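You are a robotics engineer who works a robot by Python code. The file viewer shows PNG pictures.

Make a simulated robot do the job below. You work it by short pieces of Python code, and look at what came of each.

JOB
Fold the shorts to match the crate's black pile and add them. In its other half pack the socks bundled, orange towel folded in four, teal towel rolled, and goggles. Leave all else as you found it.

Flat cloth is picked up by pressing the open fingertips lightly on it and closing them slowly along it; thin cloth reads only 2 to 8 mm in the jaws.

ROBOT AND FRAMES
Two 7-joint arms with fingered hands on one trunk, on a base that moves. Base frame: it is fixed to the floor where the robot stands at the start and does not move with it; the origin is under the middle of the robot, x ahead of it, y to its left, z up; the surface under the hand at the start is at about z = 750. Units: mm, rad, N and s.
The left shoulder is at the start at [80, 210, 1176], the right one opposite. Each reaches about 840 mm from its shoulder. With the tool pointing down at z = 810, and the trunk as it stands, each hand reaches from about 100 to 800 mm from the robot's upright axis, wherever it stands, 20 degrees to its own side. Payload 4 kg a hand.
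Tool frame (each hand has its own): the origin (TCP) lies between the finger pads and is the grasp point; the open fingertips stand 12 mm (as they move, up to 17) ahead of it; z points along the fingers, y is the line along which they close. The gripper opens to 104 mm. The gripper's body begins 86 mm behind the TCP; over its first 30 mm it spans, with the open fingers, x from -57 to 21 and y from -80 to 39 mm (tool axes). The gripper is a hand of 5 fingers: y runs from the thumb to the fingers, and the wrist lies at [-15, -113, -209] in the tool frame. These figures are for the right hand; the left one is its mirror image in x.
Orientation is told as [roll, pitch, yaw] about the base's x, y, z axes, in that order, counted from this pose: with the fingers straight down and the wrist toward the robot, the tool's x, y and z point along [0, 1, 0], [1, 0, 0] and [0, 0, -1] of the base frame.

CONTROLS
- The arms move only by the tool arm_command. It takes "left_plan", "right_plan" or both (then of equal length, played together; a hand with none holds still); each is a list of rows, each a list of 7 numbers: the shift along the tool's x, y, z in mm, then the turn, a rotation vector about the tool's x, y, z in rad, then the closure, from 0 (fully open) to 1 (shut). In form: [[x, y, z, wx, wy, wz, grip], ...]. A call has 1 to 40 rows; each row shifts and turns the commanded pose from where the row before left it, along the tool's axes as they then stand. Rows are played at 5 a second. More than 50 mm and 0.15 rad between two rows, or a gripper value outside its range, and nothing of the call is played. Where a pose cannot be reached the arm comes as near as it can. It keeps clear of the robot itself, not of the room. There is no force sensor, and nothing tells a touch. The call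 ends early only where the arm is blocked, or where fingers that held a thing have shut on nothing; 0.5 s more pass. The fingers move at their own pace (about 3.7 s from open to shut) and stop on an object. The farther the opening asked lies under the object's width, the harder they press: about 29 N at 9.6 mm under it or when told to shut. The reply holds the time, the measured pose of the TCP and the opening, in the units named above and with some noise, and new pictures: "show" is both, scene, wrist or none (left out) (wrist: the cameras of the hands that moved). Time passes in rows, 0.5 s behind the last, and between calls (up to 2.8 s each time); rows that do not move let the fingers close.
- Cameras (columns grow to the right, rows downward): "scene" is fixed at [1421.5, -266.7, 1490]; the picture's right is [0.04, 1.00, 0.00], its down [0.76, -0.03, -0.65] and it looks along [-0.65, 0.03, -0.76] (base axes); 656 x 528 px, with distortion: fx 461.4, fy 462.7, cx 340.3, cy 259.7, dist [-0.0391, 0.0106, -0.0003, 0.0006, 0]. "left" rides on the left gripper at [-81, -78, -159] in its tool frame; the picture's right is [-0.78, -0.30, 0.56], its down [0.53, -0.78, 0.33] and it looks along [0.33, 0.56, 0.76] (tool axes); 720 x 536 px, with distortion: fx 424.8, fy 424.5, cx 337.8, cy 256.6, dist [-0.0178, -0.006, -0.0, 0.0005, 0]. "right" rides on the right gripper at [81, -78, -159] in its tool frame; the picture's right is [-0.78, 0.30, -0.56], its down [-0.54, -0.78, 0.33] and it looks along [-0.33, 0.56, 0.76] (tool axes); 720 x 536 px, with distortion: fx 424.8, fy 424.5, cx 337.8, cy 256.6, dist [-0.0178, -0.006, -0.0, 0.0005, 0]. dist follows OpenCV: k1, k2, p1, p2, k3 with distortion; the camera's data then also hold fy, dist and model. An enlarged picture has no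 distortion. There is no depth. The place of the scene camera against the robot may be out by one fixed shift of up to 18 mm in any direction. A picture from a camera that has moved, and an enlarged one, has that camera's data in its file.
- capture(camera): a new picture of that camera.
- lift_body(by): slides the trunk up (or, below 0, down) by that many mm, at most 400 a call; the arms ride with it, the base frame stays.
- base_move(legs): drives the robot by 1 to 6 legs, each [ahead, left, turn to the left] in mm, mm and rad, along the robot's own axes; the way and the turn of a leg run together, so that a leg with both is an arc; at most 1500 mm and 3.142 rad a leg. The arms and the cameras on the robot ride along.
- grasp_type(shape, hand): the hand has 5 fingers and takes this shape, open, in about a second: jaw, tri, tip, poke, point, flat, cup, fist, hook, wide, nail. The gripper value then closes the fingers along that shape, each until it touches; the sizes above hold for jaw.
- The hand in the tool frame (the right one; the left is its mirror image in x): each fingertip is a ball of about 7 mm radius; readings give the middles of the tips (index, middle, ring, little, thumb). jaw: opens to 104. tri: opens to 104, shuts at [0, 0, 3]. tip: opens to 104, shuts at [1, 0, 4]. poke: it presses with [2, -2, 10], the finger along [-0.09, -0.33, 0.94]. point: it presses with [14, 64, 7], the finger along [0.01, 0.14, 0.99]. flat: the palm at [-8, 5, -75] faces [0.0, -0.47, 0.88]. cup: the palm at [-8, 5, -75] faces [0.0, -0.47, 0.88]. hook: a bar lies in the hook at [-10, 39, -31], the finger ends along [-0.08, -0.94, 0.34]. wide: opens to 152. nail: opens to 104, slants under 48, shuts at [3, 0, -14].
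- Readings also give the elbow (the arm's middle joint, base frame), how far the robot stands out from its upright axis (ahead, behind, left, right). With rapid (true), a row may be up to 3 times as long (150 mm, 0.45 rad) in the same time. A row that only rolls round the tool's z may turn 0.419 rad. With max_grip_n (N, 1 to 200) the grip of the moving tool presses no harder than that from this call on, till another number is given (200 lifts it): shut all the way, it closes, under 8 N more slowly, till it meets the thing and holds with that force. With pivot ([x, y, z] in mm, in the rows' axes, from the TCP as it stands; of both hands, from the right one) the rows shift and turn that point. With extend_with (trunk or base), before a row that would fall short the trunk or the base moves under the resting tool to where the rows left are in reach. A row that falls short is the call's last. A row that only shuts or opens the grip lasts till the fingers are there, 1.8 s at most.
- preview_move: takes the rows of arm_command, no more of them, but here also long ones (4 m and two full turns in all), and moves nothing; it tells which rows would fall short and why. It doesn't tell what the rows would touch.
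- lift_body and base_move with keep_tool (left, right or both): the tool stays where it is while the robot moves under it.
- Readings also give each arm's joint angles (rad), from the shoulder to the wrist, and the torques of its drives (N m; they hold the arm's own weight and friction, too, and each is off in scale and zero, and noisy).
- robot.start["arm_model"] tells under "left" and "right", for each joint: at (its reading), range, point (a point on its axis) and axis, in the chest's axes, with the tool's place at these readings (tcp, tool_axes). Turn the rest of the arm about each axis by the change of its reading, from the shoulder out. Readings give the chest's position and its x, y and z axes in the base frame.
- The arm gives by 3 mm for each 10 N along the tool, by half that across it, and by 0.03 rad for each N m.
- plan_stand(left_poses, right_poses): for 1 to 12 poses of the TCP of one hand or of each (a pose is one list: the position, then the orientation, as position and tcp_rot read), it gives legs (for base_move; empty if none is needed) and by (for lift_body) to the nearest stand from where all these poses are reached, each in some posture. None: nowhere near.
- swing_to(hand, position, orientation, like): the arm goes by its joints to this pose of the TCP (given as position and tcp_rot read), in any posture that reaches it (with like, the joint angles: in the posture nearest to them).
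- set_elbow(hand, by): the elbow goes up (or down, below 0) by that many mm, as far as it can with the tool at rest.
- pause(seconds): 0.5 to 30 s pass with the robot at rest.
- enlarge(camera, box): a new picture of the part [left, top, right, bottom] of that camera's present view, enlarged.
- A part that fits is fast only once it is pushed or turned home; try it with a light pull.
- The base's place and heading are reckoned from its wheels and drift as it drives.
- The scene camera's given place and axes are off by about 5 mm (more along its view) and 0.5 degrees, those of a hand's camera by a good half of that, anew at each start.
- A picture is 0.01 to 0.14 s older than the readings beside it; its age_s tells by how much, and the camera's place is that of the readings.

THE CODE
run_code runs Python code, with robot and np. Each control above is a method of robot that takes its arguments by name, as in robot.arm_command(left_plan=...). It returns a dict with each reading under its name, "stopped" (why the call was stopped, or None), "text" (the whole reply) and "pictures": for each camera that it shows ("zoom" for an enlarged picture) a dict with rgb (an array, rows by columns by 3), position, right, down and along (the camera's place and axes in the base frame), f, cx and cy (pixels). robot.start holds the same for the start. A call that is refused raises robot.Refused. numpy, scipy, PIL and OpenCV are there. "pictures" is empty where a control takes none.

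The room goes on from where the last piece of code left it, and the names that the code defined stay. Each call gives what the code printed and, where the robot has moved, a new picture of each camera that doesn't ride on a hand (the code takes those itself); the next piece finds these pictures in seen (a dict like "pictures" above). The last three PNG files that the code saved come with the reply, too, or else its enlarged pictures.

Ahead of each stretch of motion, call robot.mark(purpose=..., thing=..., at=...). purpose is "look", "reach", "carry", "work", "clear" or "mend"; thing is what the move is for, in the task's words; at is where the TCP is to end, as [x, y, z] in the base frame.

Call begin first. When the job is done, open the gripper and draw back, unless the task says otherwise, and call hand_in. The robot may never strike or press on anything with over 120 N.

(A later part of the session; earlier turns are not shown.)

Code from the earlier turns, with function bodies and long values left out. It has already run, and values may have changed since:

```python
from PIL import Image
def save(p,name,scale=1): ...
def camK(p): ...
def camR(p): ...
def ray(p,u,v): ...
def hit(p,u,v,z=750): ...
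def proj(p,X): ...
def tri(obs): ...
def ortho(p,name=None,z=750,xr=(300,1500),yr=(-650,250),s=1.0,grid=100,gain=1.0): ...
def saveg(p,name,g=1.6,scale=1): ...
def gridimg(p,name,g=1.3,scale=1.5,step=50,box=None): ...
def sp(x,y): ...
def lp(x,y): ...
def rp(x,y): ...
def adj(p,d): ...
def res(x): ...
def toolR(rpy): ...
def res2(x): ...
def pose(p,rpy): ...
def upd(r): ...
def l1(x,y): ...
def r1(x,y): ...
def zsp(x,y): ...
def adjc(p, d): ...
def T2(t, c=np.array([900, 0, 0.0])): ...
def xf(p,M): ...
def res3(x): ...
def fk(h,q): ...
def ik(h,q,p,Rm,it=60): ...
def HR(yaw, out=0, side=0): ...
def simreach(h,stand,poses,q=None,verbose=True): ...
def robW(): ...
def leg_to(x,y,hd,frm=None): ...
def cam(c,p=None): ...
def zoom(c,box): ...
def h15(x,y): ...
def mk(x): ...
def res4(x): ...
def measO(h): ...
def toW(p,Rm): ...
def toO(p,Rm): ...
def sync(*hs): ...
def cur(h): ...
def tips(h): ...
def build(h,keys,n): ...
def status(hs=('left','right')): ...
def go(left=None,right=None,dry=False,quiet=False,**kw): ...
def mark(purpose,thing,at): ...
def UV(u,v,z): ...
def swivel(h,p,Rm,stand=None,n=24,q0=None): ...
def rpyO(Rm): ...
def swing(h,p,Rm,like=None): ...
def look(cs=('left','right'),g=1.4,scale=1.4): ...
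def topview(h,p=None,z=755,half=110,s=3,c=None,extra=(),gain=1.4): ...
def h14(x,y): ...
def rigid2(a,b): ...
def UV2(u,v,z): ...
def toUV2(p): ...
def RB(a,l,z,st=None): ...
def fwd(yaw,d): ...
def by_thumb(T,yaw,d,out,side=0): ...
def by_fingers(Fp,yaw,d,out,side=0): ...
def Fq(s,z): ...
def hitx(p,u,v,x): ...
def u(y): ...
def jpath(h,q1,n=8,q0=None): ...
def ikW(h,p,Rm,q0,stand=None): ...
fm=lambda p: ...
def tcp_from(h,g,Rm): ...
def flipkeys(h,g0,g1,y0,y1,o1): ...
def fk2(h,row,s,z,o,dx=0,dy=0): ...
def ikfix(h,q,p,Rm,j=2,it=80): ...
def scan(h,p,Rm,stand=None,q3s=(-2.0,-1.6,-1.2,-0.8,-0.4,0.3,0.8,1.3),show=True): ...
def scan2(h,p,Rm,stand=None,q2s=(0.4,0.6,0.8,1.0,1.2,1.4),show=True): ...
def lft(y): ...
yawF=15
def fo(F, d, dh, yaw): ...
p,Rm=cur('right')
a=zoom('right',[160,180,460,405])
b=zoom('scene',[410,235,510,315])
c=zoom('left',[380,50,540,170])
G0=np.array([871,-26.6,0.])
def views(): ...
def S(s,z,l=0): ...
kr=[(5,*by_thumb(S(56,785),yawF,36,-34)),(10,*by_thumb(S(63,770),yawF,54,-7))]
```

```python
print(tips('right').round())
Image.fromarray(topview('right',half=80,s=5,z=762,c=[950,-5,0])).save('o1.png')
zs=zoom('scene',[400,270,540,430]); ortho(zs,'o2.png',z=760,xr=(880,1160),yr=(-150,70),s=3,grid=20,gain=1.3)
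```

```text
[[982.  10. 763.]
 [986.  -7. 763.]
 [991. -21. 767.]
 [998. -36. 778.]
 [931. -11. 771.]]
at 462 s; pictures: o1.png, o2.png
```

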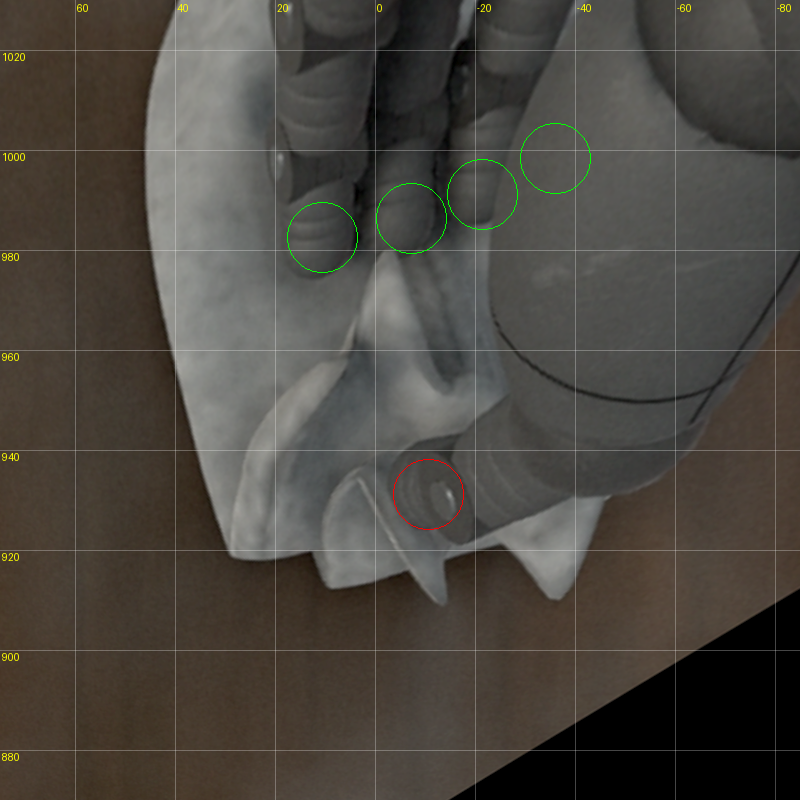

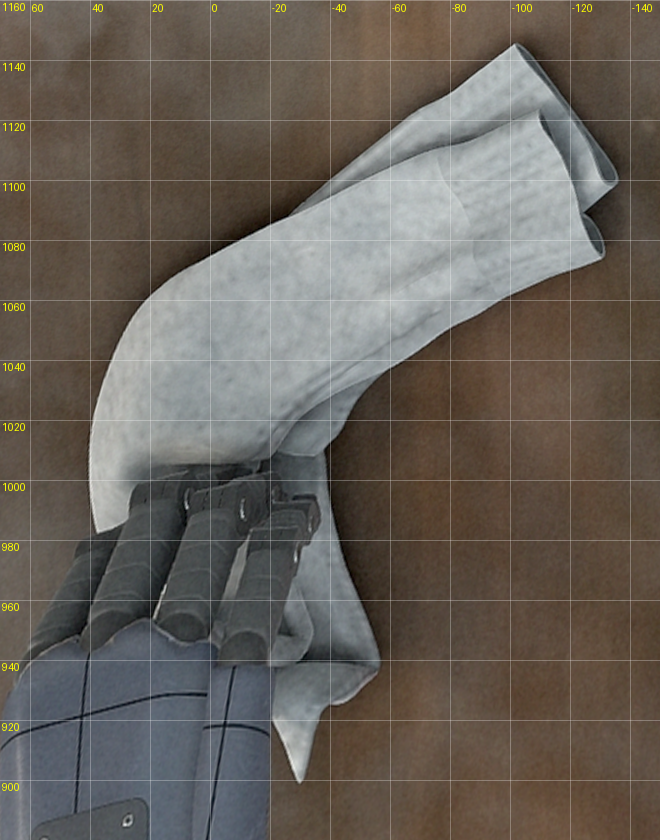

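```python
yawF=12
Fold=np.array([921,-12,0.])
def S(s,z,l=0): return Fold+s*u(yawF)+l*lft(yawF)+[0,0,z]
p,Rm=cur('right')
kr=[(3,p+[0,0,26],HR(yawF,-4),None),(7,*by_fingers(S(40,792),yawF,66,6)),(11,*by_fingers(S(38,767),yawF,62,10))]
r=go(right=kr)
views()
```

```text
right at [927.2  -9.9 767.2] off [-0.4  0.7  1.6] rot off [0.1 0.2 0.1] open 47.1 elbow [ 545.  100. 1050.] q [ 0.89  1.12 -1.92  1.48  1.97 -0.81 -1.32] tq [-0.14, 8.78, 4.64, 2.81, 0.27, 0.32, 0.03]
   tips [[6.1, 31.2, 4.8], [-11.1, 31.1, 3.6], [-27.2, 29.1, -0.1], [-41.1, 31.9, -12.0], [0.5, -30.8, 2.4]] low z [760.8 761.9 765.2 777.4 752.6]
t 464.5 chest z 1175.1
at 465 s; pictures: scene, z1.png, z2.png, z3.png
```

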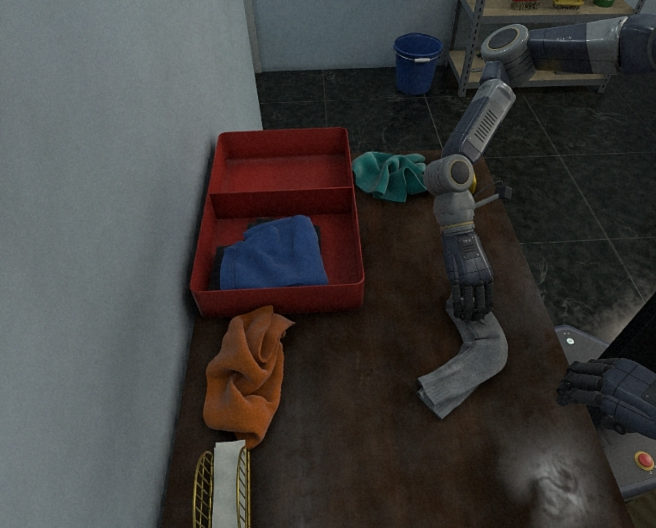

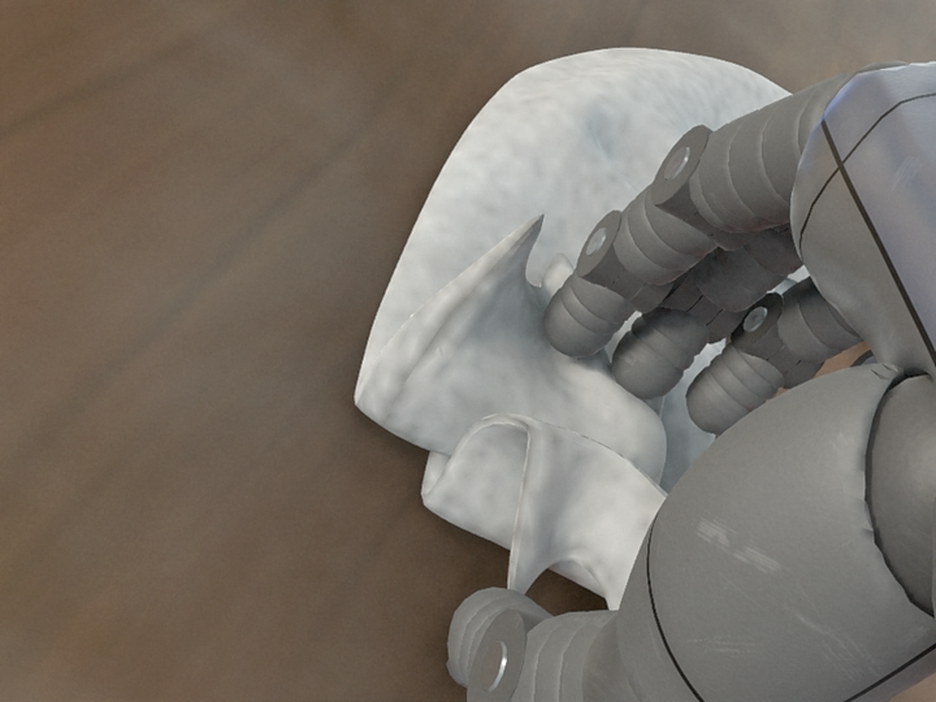

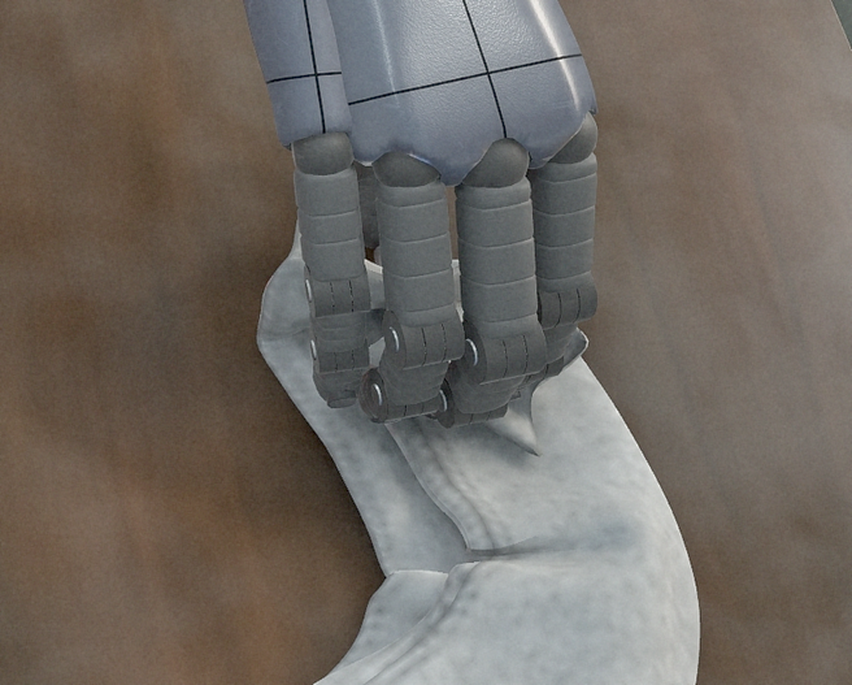

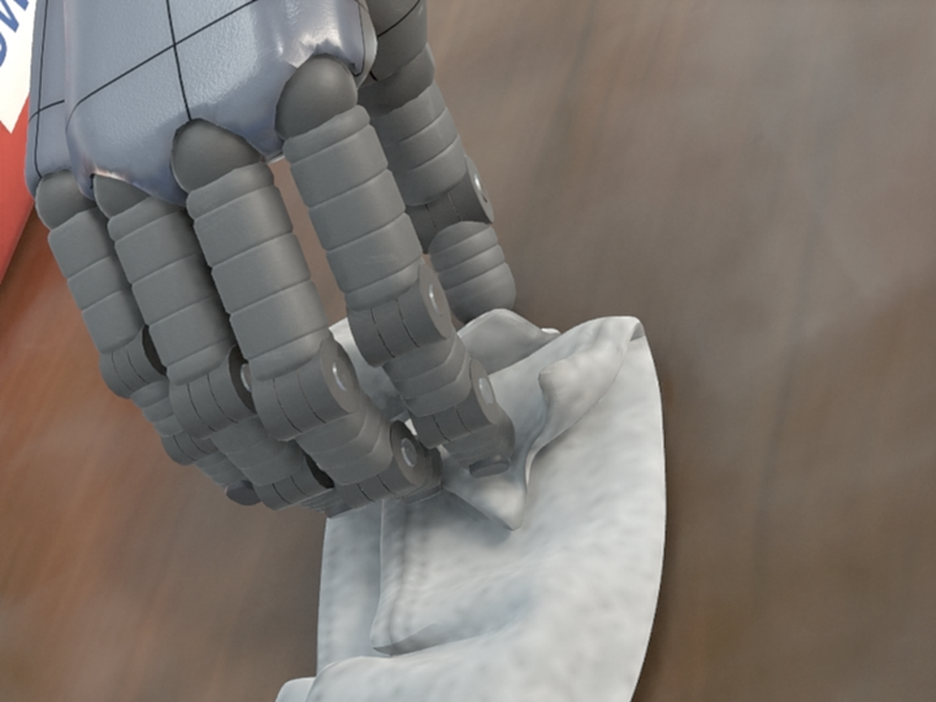

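```python
Pin=S(38,766.5)
kr=[(4,*fo(Pin,44,-9.5,yawF)),(6,*fo(Pin,40,-6,yawF)),(8,*fo(Pin,36,-2,yawF)),(10,*fo(Pin,30,2,yawF))]
r=go(right=kr)
views()
```

```text
right at [944.1  -7.1 771.4] off [ 0.3  0.  -0.1] rot off [-0.   0.1  0.1] open 17.1 elbow [ 587.   43. 1108.] q [ 0.66  1.31 -2.01  1.55  1.78 -0.7  -0.89] tq [0.41, 9.44, 6.88, 2.28, 0.35, 0.6, -0.01]
   tips [[5.8, 13.2, 3.2], [-11.3, 15.7, 2.7], [-27.2, 13.3, 0.9], [-43.5, 15.6, -11.6], [-0.2, -11.1, 1.8]] low z [760.3 760.6 762.6 774.9 763.4]
t 467.2 chest z 1176.2
at 468 s; pictures: scene, z1.png, z2.png, z3.png
```

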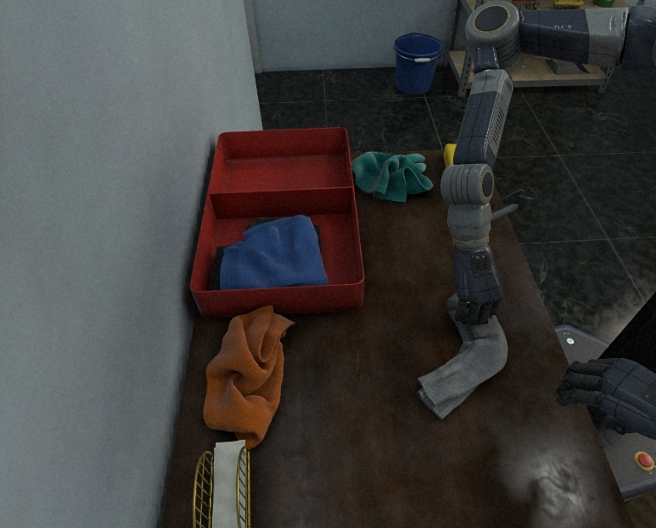

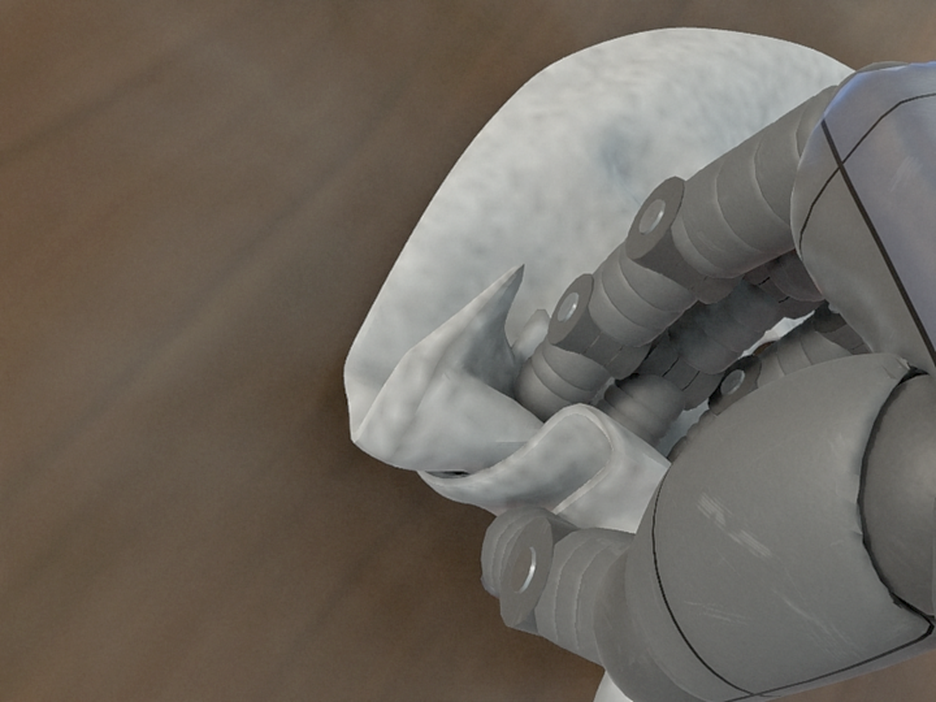

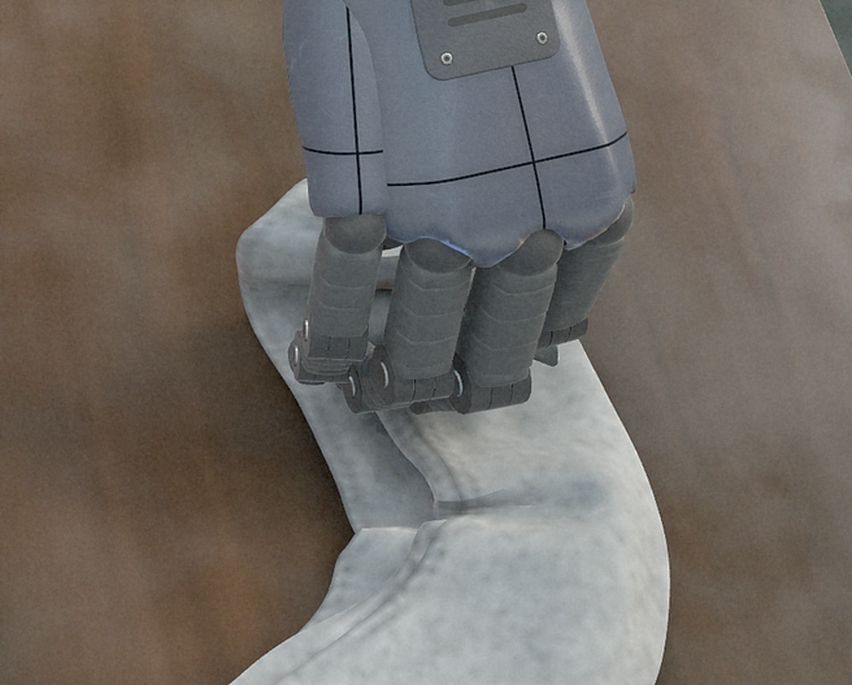

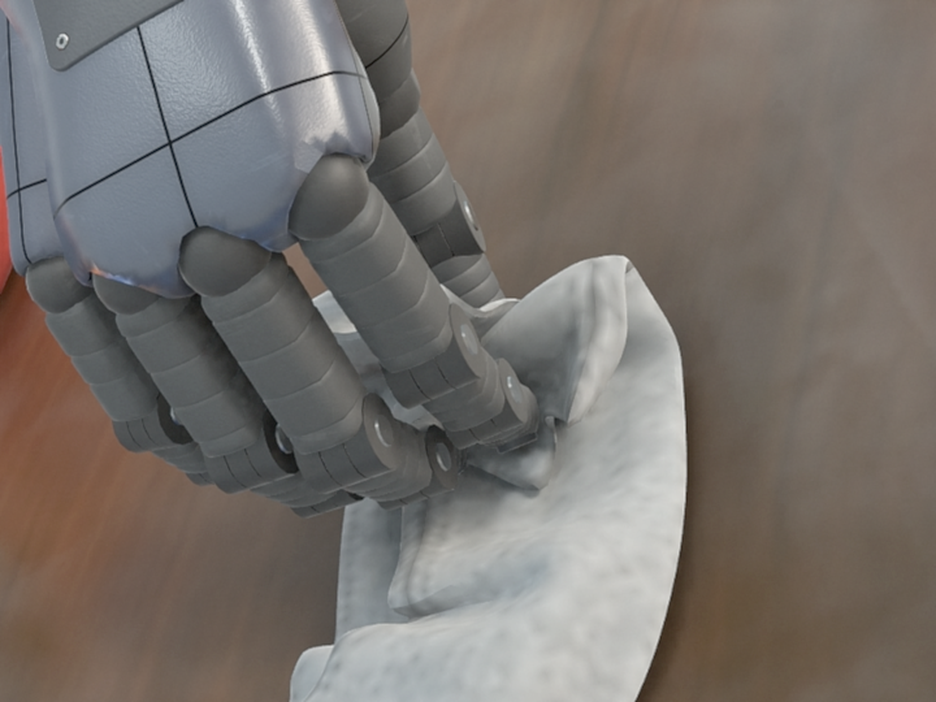

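```python
kr=[(2,None,None,1),(10,S(44,785),HR(yawF-2,-48),1)]
r=go(right=kr,max_grip_n=8)
views()
```

```text
right at [964.8  -1.9 784.9] off [ 0.7  0.9 -0.1] rot off [-0.1 -0.1 -0.1] open 0.0 elbow [7.95e+02 1.00e+00 1.18e+03] q [-0.07  1.55 -2.18  1.28  1.69 -1.16 -0.23] tq [0.48, 13.07, 5.42, -0.64, -0.01, -0.38, 0.04]
   tips [[7.5, 4.3, 5.0], [-10.8, 5.3, 4.4], [-28.4, -0.8, -0.2], [-42.9, 2.1, -11.7], [-0.9, -11.1, 5.1]] low z [771.3 771.  778.7 784.2 782.7]
t 470.9 chest z 1174.6
at 471 s; pictures: scene, z1.png, z2.png, z3.png
```

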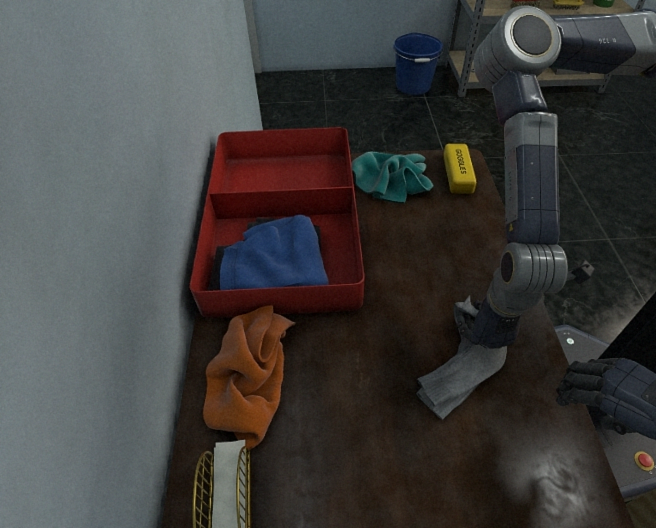

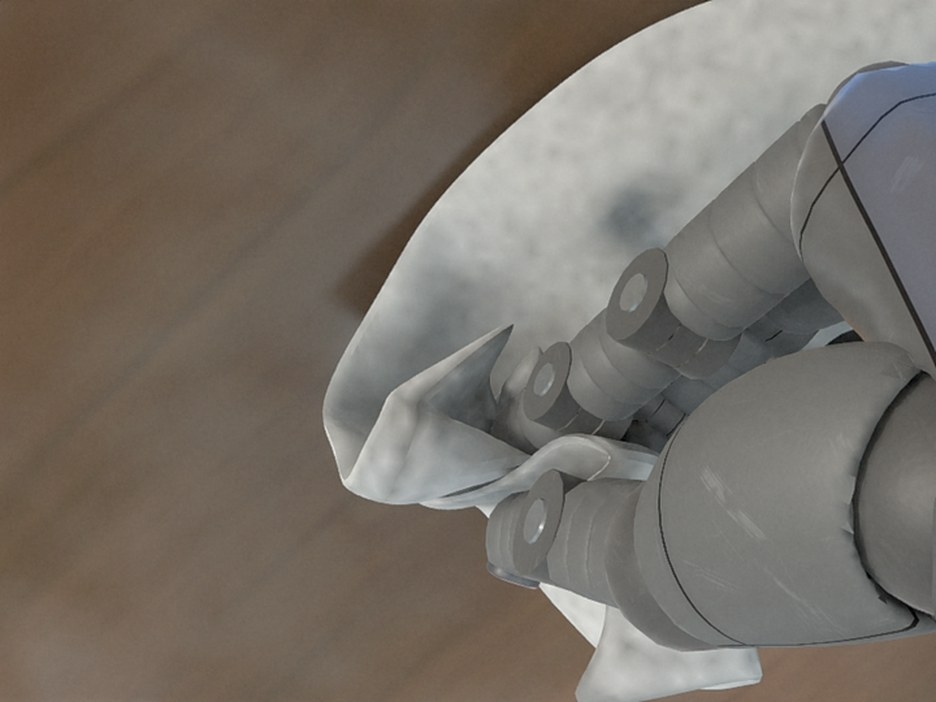

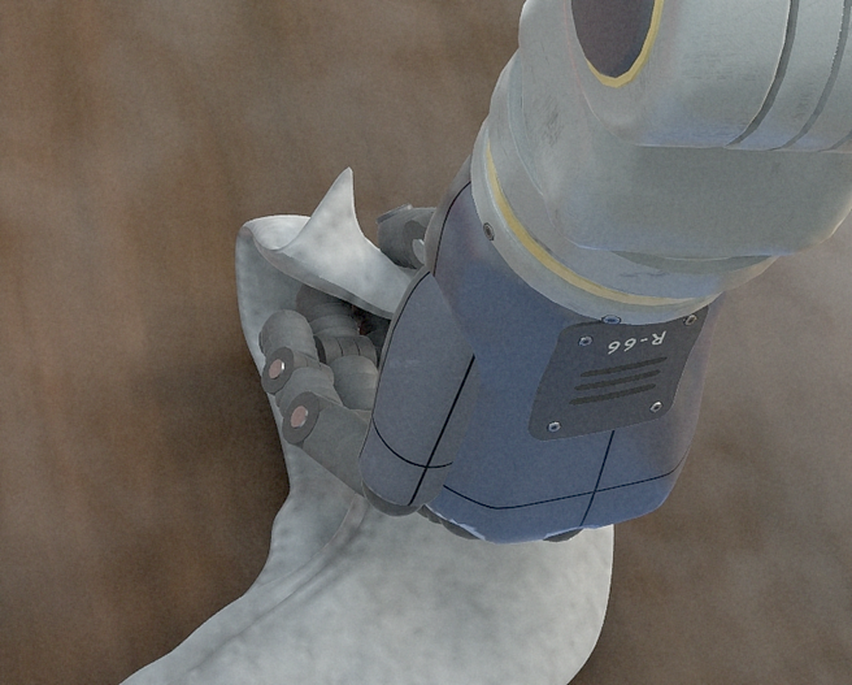

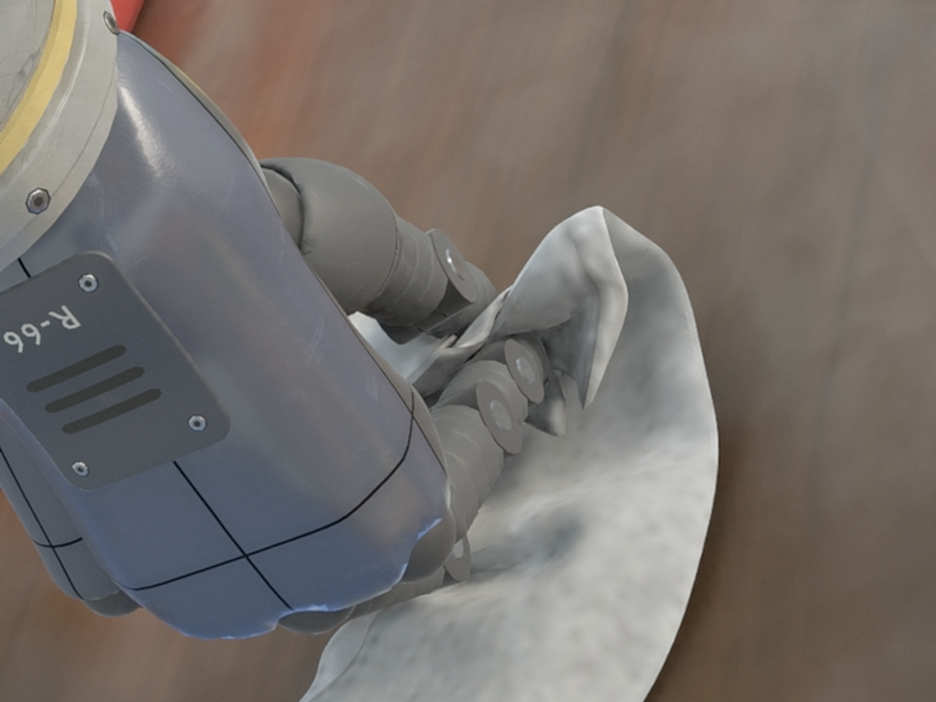

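```python
print(tips('right').round())
kr=[(5,*by_thumb(S(45,787),yawF-2,34,-26)),(10,*by_thumb(S(53,770),yawF-4,46,8))]
r=go(right=kr,max_grip_n=200)
views()
```

```text
[[963.   5. 778.]
 [967. -12. 778.]
 [969. -30. 786.]
 [982. -42. 791.]
 [954.  -5. 790.]]
right at [995.3   2.6 776.2] off [0.4 0.5 0. ] rot off [ 0.1 -0.1 -0.1] open 32.7 elbow [ 587.   57. 1069.] q [ 0.68  1.18 -1.96  1.53  1.84 -0.59 -0.97] tq [0.04, 9.39, 5.73, 3.51, 0.23, 0.84, 0.04]
   tips [[5.3, 22.8, 4.0], [-11.0, 22.7, 3.2], [-27.2, 23.0, -0.4], [-42.4, 24.8, -12.0], [0.3, -23.9, 3.5]] low z [768.5 769.2 772.8 784.5 762.4]
t 473.9 chest z 1176.5
at 474 s; pictures: scene, z1.png, z2.png, z3.png
```

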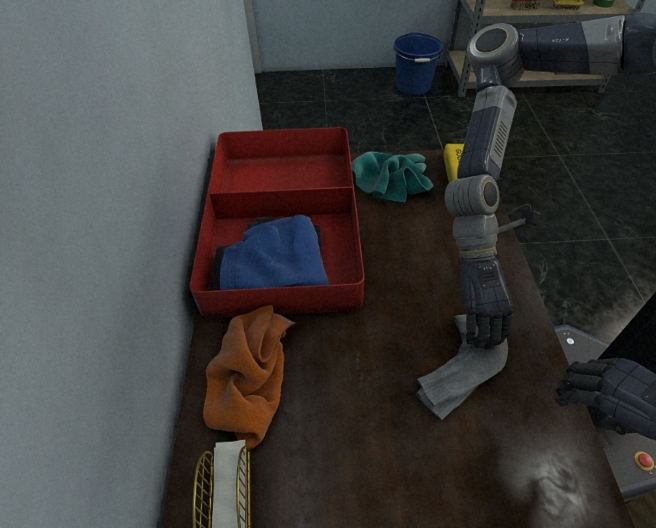

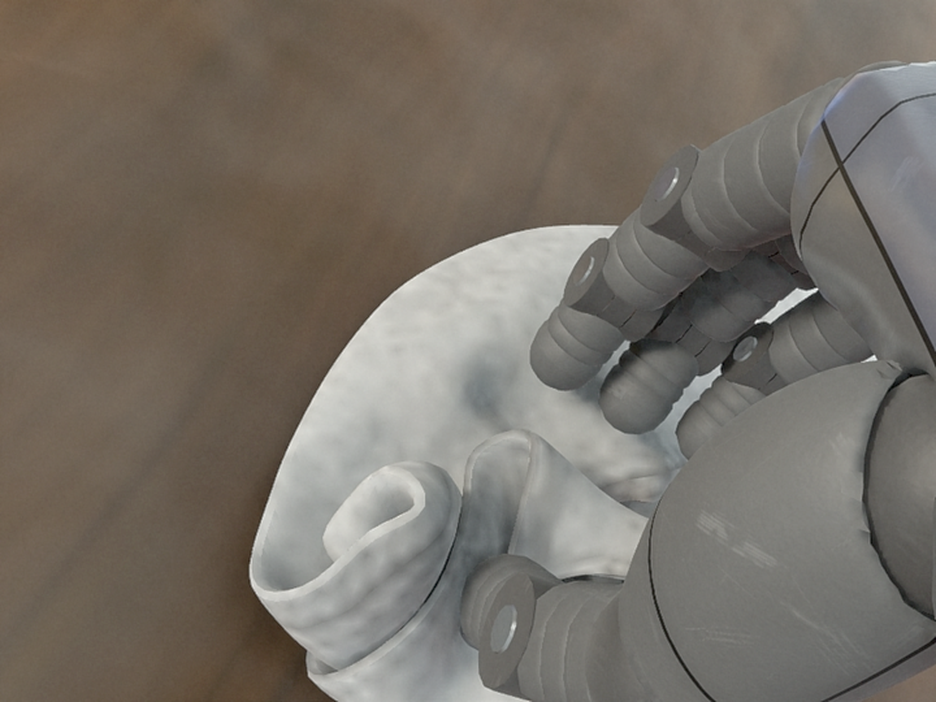

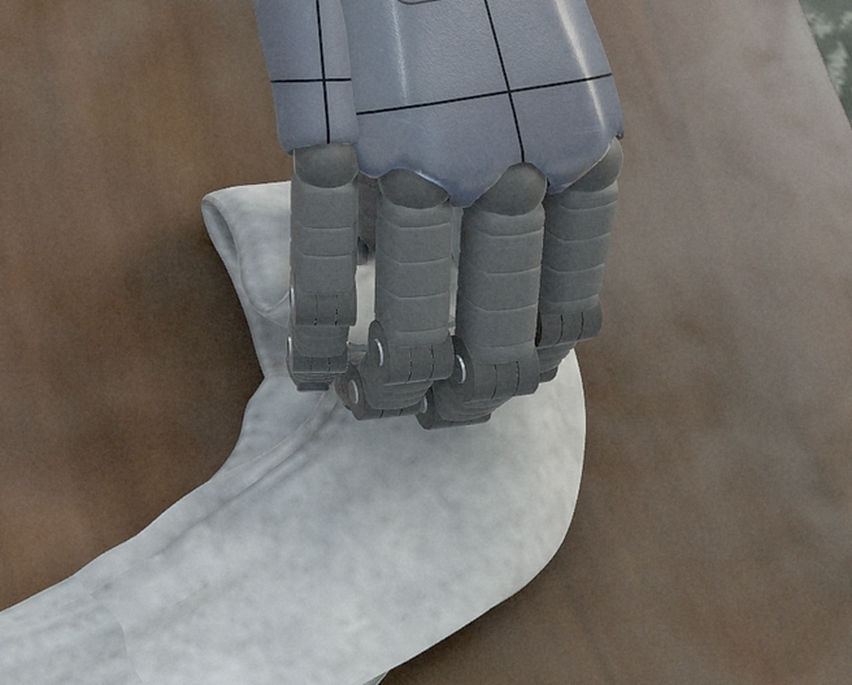

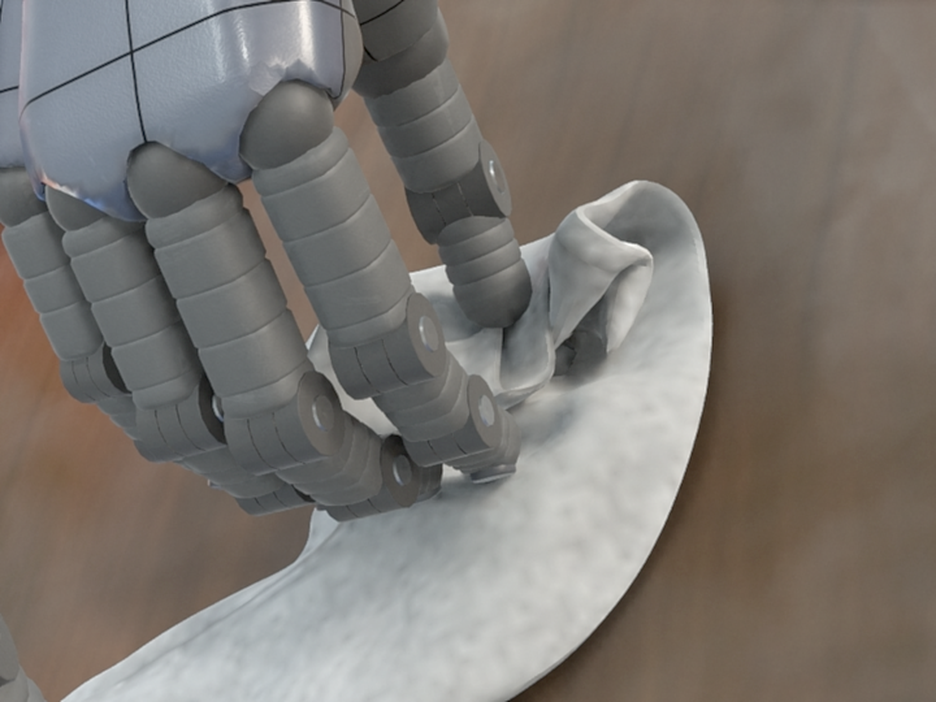

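```python
Image.fromarray(topview('right',half=80,s=5,z=764,c=[990,-5,0])).save('o1.png')
zs=zoom('scene',[400,280,540,430]); ortho(zs,'o2.png',z=760,xr=(900,1160),yr=(-150,70),s=3,grid=20,gain=1.3)
```

```text
at 474 s; pictures: o1.png, o2.png
```

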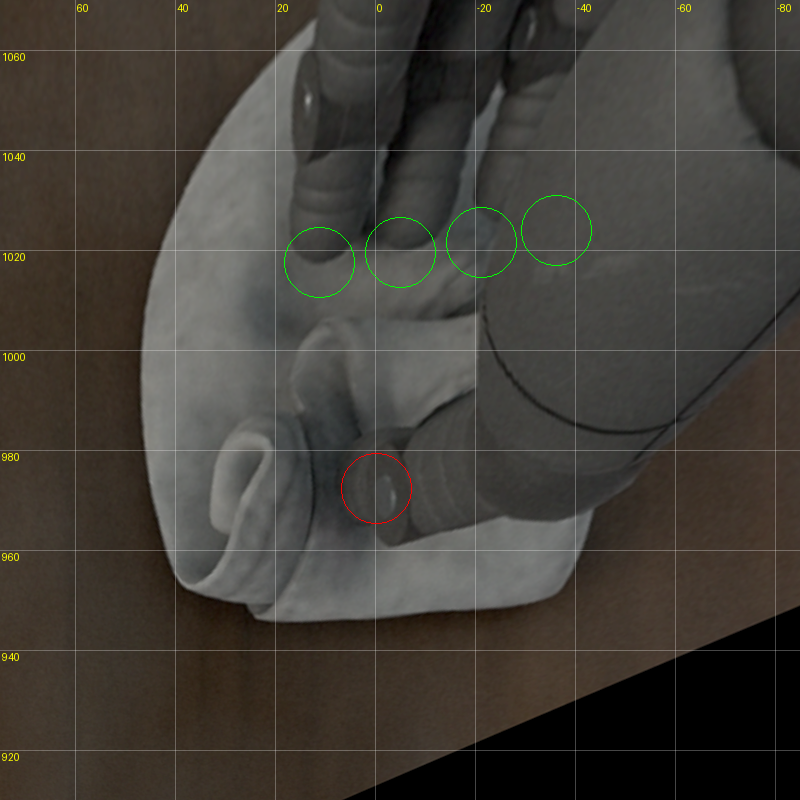

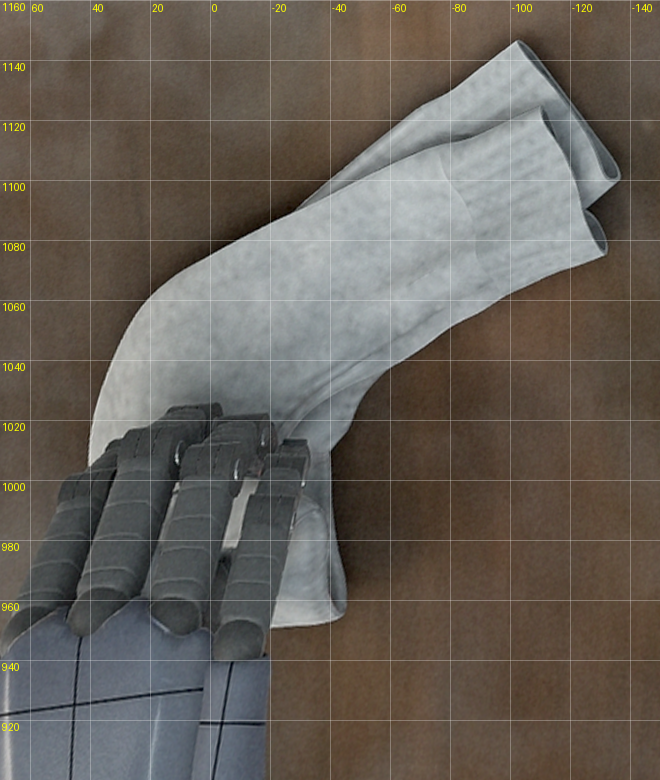

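```python
yawF=-6
Fold=np.array([950,4,0.])
p,Rm=cur('right')
Pin=S(42,767)
kr=[(3,p+[-4,0,20],HR(4,8),None),(7,*by_fingers(S(43,792),yawF,64,9)),(10,*fo(Pin,62,-10,yawF)),(13,*fo(Pin,46,-10,yawF)),(15,*fo(Pin,41,-7,yawF)),(17,*fo(Pin,36,-3,yawF)),(19,*fo(Pin,30,1,yawF))]
r=go(right=kr)
views()
```

```text
right at [976.7   1.2 771.4] off [-0.3  0.1 -0.1] rot off [ 0.1 -0.   0.1] open 16.2 elbow [ 611.   25. 1139.] q [ 0.56  1.41 -2.15  1.66  1.43 -0.4  -0.15] tq [0.78, 9.55, 6.36, 2.31, 0.0, 1.34, -0.01]
   tips [[6.4, 12.9, 3.2], [-11.1, 14.0, 2.9], [-27.6, 12.0, -0.4], [-42.1, 14.4, -12.9], [1.5, -7.1, -0.7]] low z [760.8 761.  764.3 776.7 765.3]
t 478.2 chest z 1175.2
at 478 s; pictures: scene, z1.png, z2.png, z3.png
```

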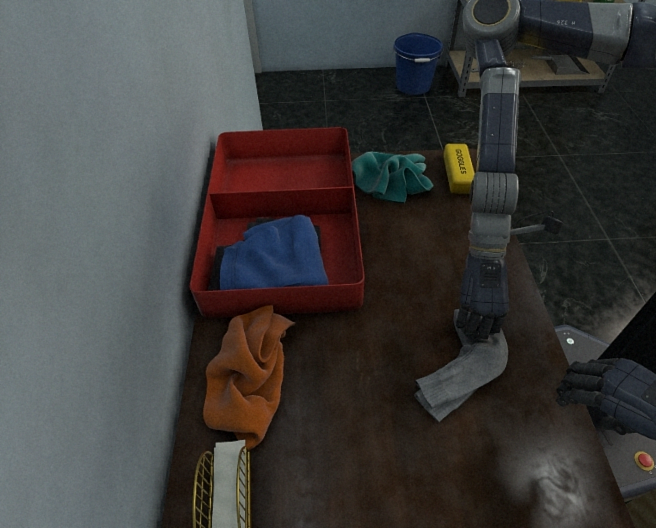

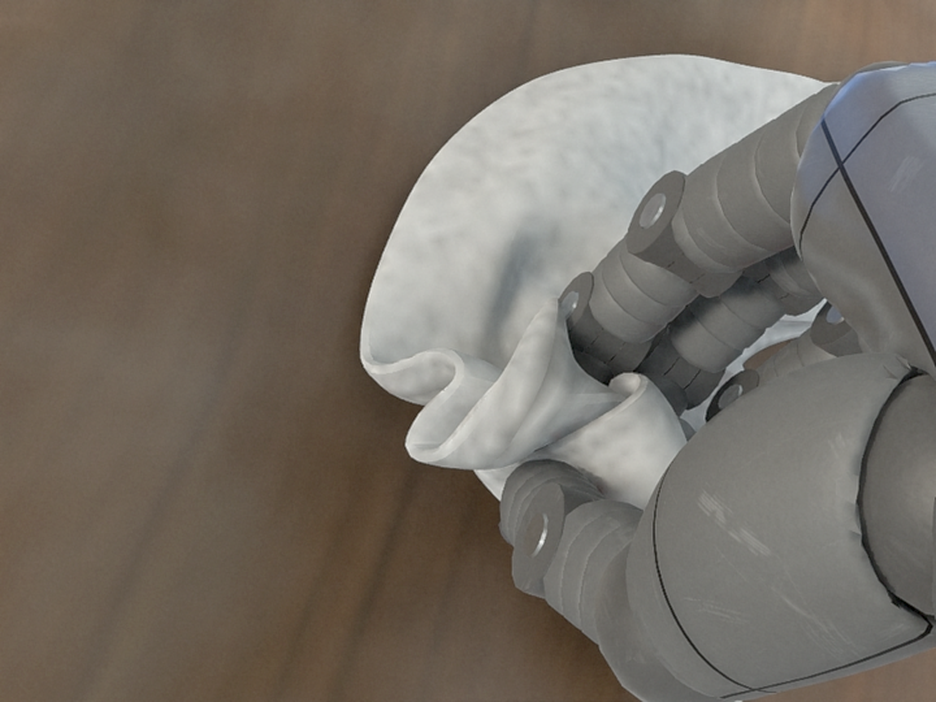

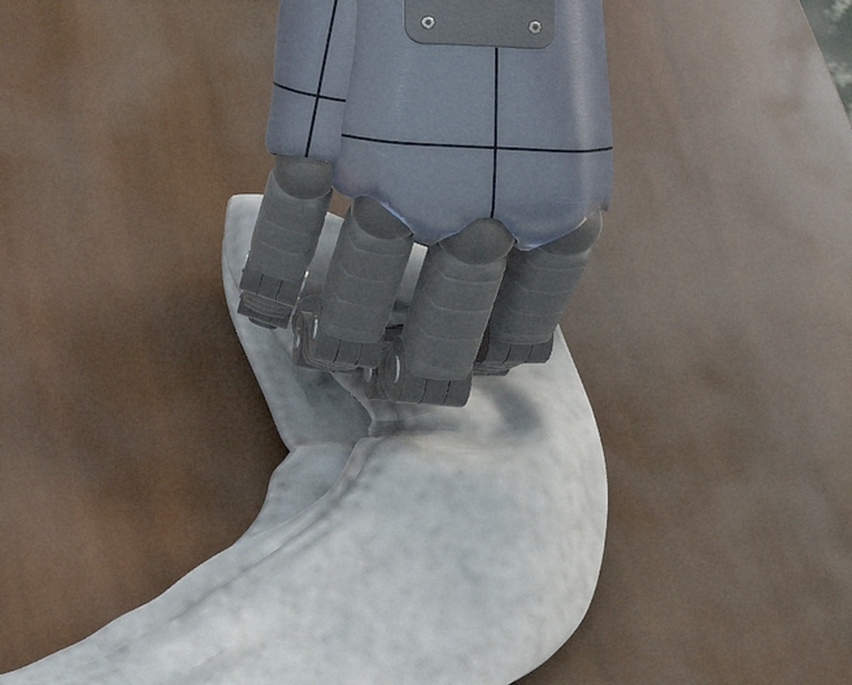

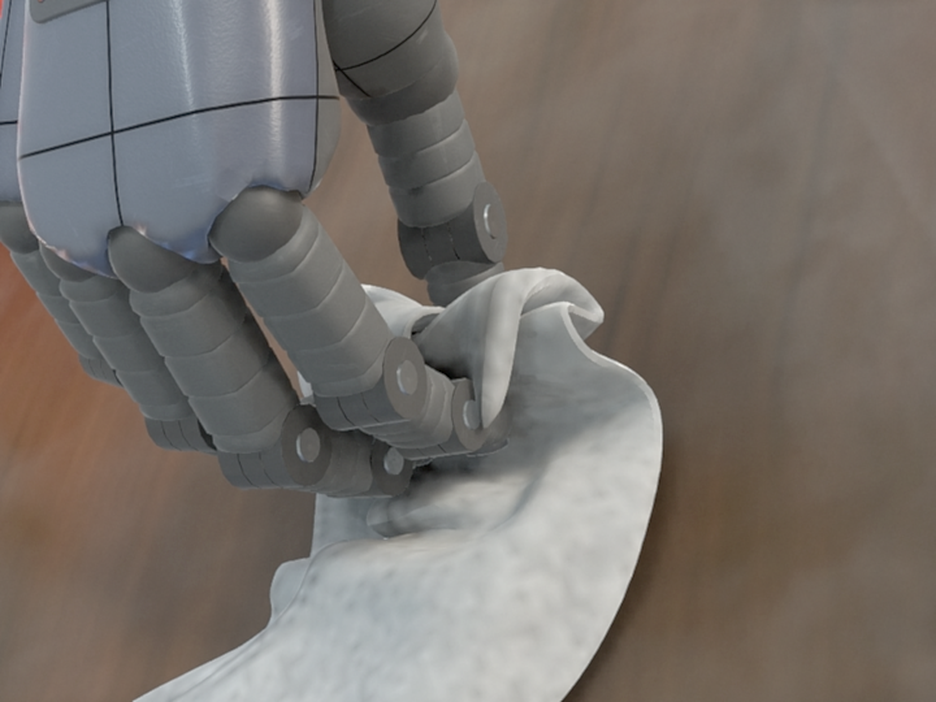

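```python
kr=[(2,None,None,1),(11,np.array([1004,-2,787.]),HR(-20,-50),1)]
go(right=kr,dry=True)
r=go(right=kr,max_grip_n=6)
views()
```

```text
right max step 6.1 rot 0.097
every row is in reach
right fingertips at the last pose, as now bent (base frame): [[1037.0, 11.0, 775.0], [1032.0, -5.0, 774.0], [1027.0, -22.0, 779.0], [1033.0, -38.0, 785.0], [1025.0, 10.0, 792.0]]
right model: max err 0.1 lowest elbow [ 613.   25. 1139.] last elbow [ 824.    9. 1154.] q [-0.16  1.46 -2.1   0.97  1.81 -1.3   0.06]
right at [ 1.0043e+03 -9.0000e-01  7.8650e+02] off [ 0.3  1.1 -0.5] rot off [ 0.1  0.2 -0.1] open 13.0 elbow [ 822.    8. 1154.] q [-0.16  1.47 -2.09  0.98  1.81 -1.31  0.08] tq [0.6, 14.11, 4.58, -1.06, -0.04, -0.2, 0.01]
   tips [[6.2, 12.5, 3.3], [-11.0, 13.1, 4.4], [-27.9, 8.6, 0.9], [-41.9, 10.1, -12.2], [1.6, -9.2, 1.4]] low z [767.8 766.6 772.3 779.6 785.7]
t 481.1 chest z 1174.6
at 483 s; pictures: scene, z1.png, z2.png, z3.png
```

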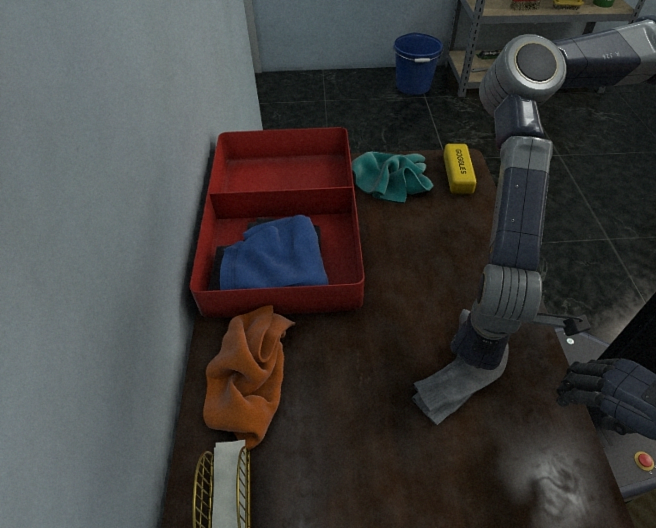

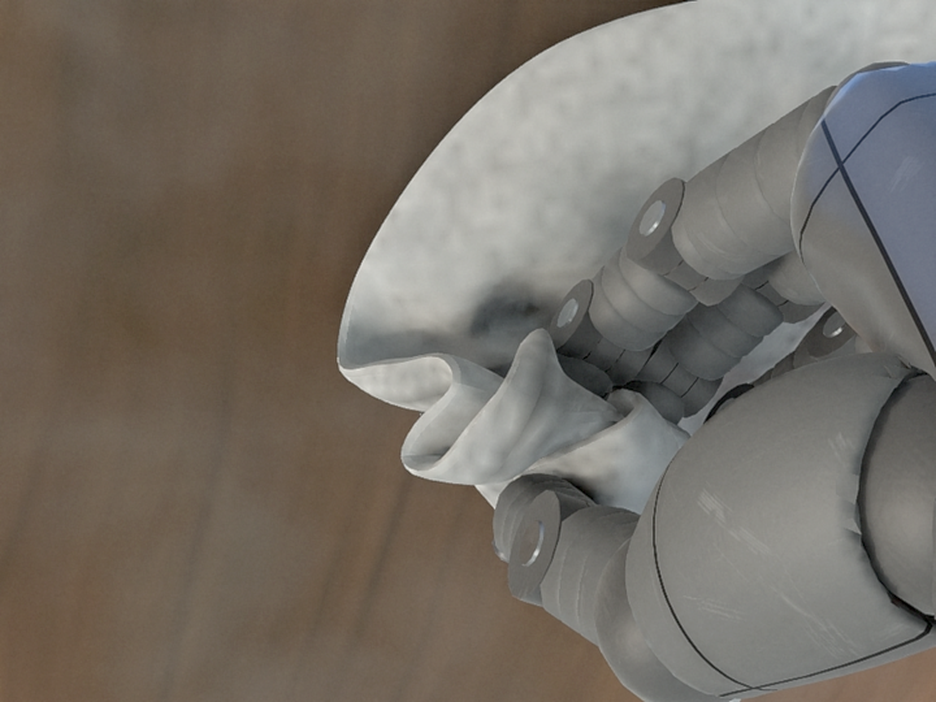

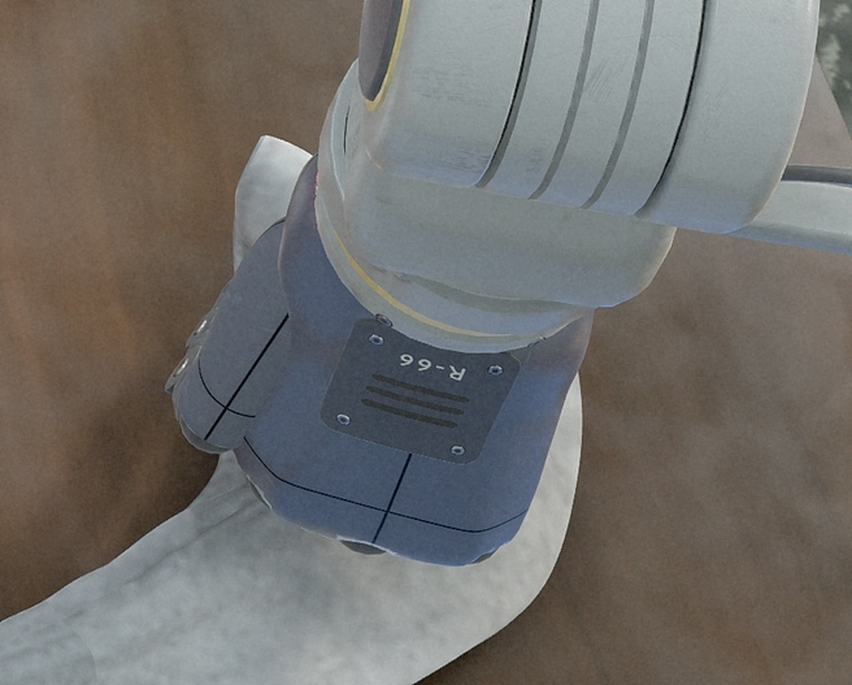

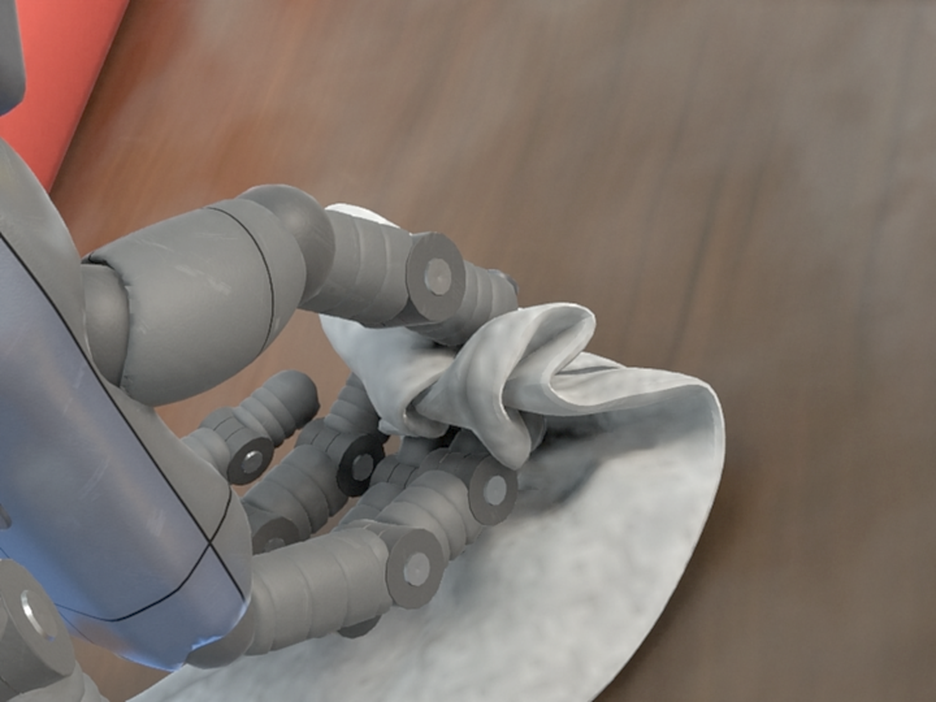

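```python
kr=[(4,np.array([1022,-9,785.]),HR(-28,-46),1)]
r=go(right=kr)
T=tips('right')[4]; print(T)
kr=[(4,*by_thumb(T+[2,-1,-4],-30,34,-24)),(9,*by_thumb([1019,-8,772],-32,46,14))]
r=go(right=kr,max_grip_n=200)
views()
```

```text
right at [1022.6   -8.7  785.1] off [0.6 0.3 0.1] rot off [0.  0.  0.3] open 13.0 elbow [ 817.    7. 1152.] q [-0.14  1.46 -2.06  0.96  1.8  -1.26  0.18] tq [0.06, 13.28, 5.17, -1.93, 0.04, -0.31, 0.0]
   tips [[6.2, 12.5, 3.3], [-11.0, 13.1, 4.4], [-27.9, 8.6, 0.9], [-41.9, 10.1, -12.2], [0.1, -9.3, 1.5]] low z [766.8 765.6 771.3 779.3 783.7]
t 486.9 chest z 1174.6
[1015.9734064    -5.06432491  790.74899245]
right at [1037.8  -18.4  779.9] off [ 0.5  1.1 -0.6] rot off [ 0.2 -0.   0.2] open 30.7 elbow [ 612.   45. 1064.] q [ 0.59  1.16 -2.09  1.72  0.16 -0.53  1.17] tq [0.26, 9.25, 6.36, 3.87, -0.27, 0.55, -0.03]
   tips [[6.3, 23.8, 3.9], [-11.1, 23.1, 4.3], [-27.5, 23.2, 0.9], [-42.1, 25.0, -12.5], [-0.1, -24.5, 3.0]] low z [774.9 774.3 777.5 790.9 764.1]
t 489.2 chest z 1174.4
at 489 s; pictures: scene, z1.png, z2.png, z3.png
```

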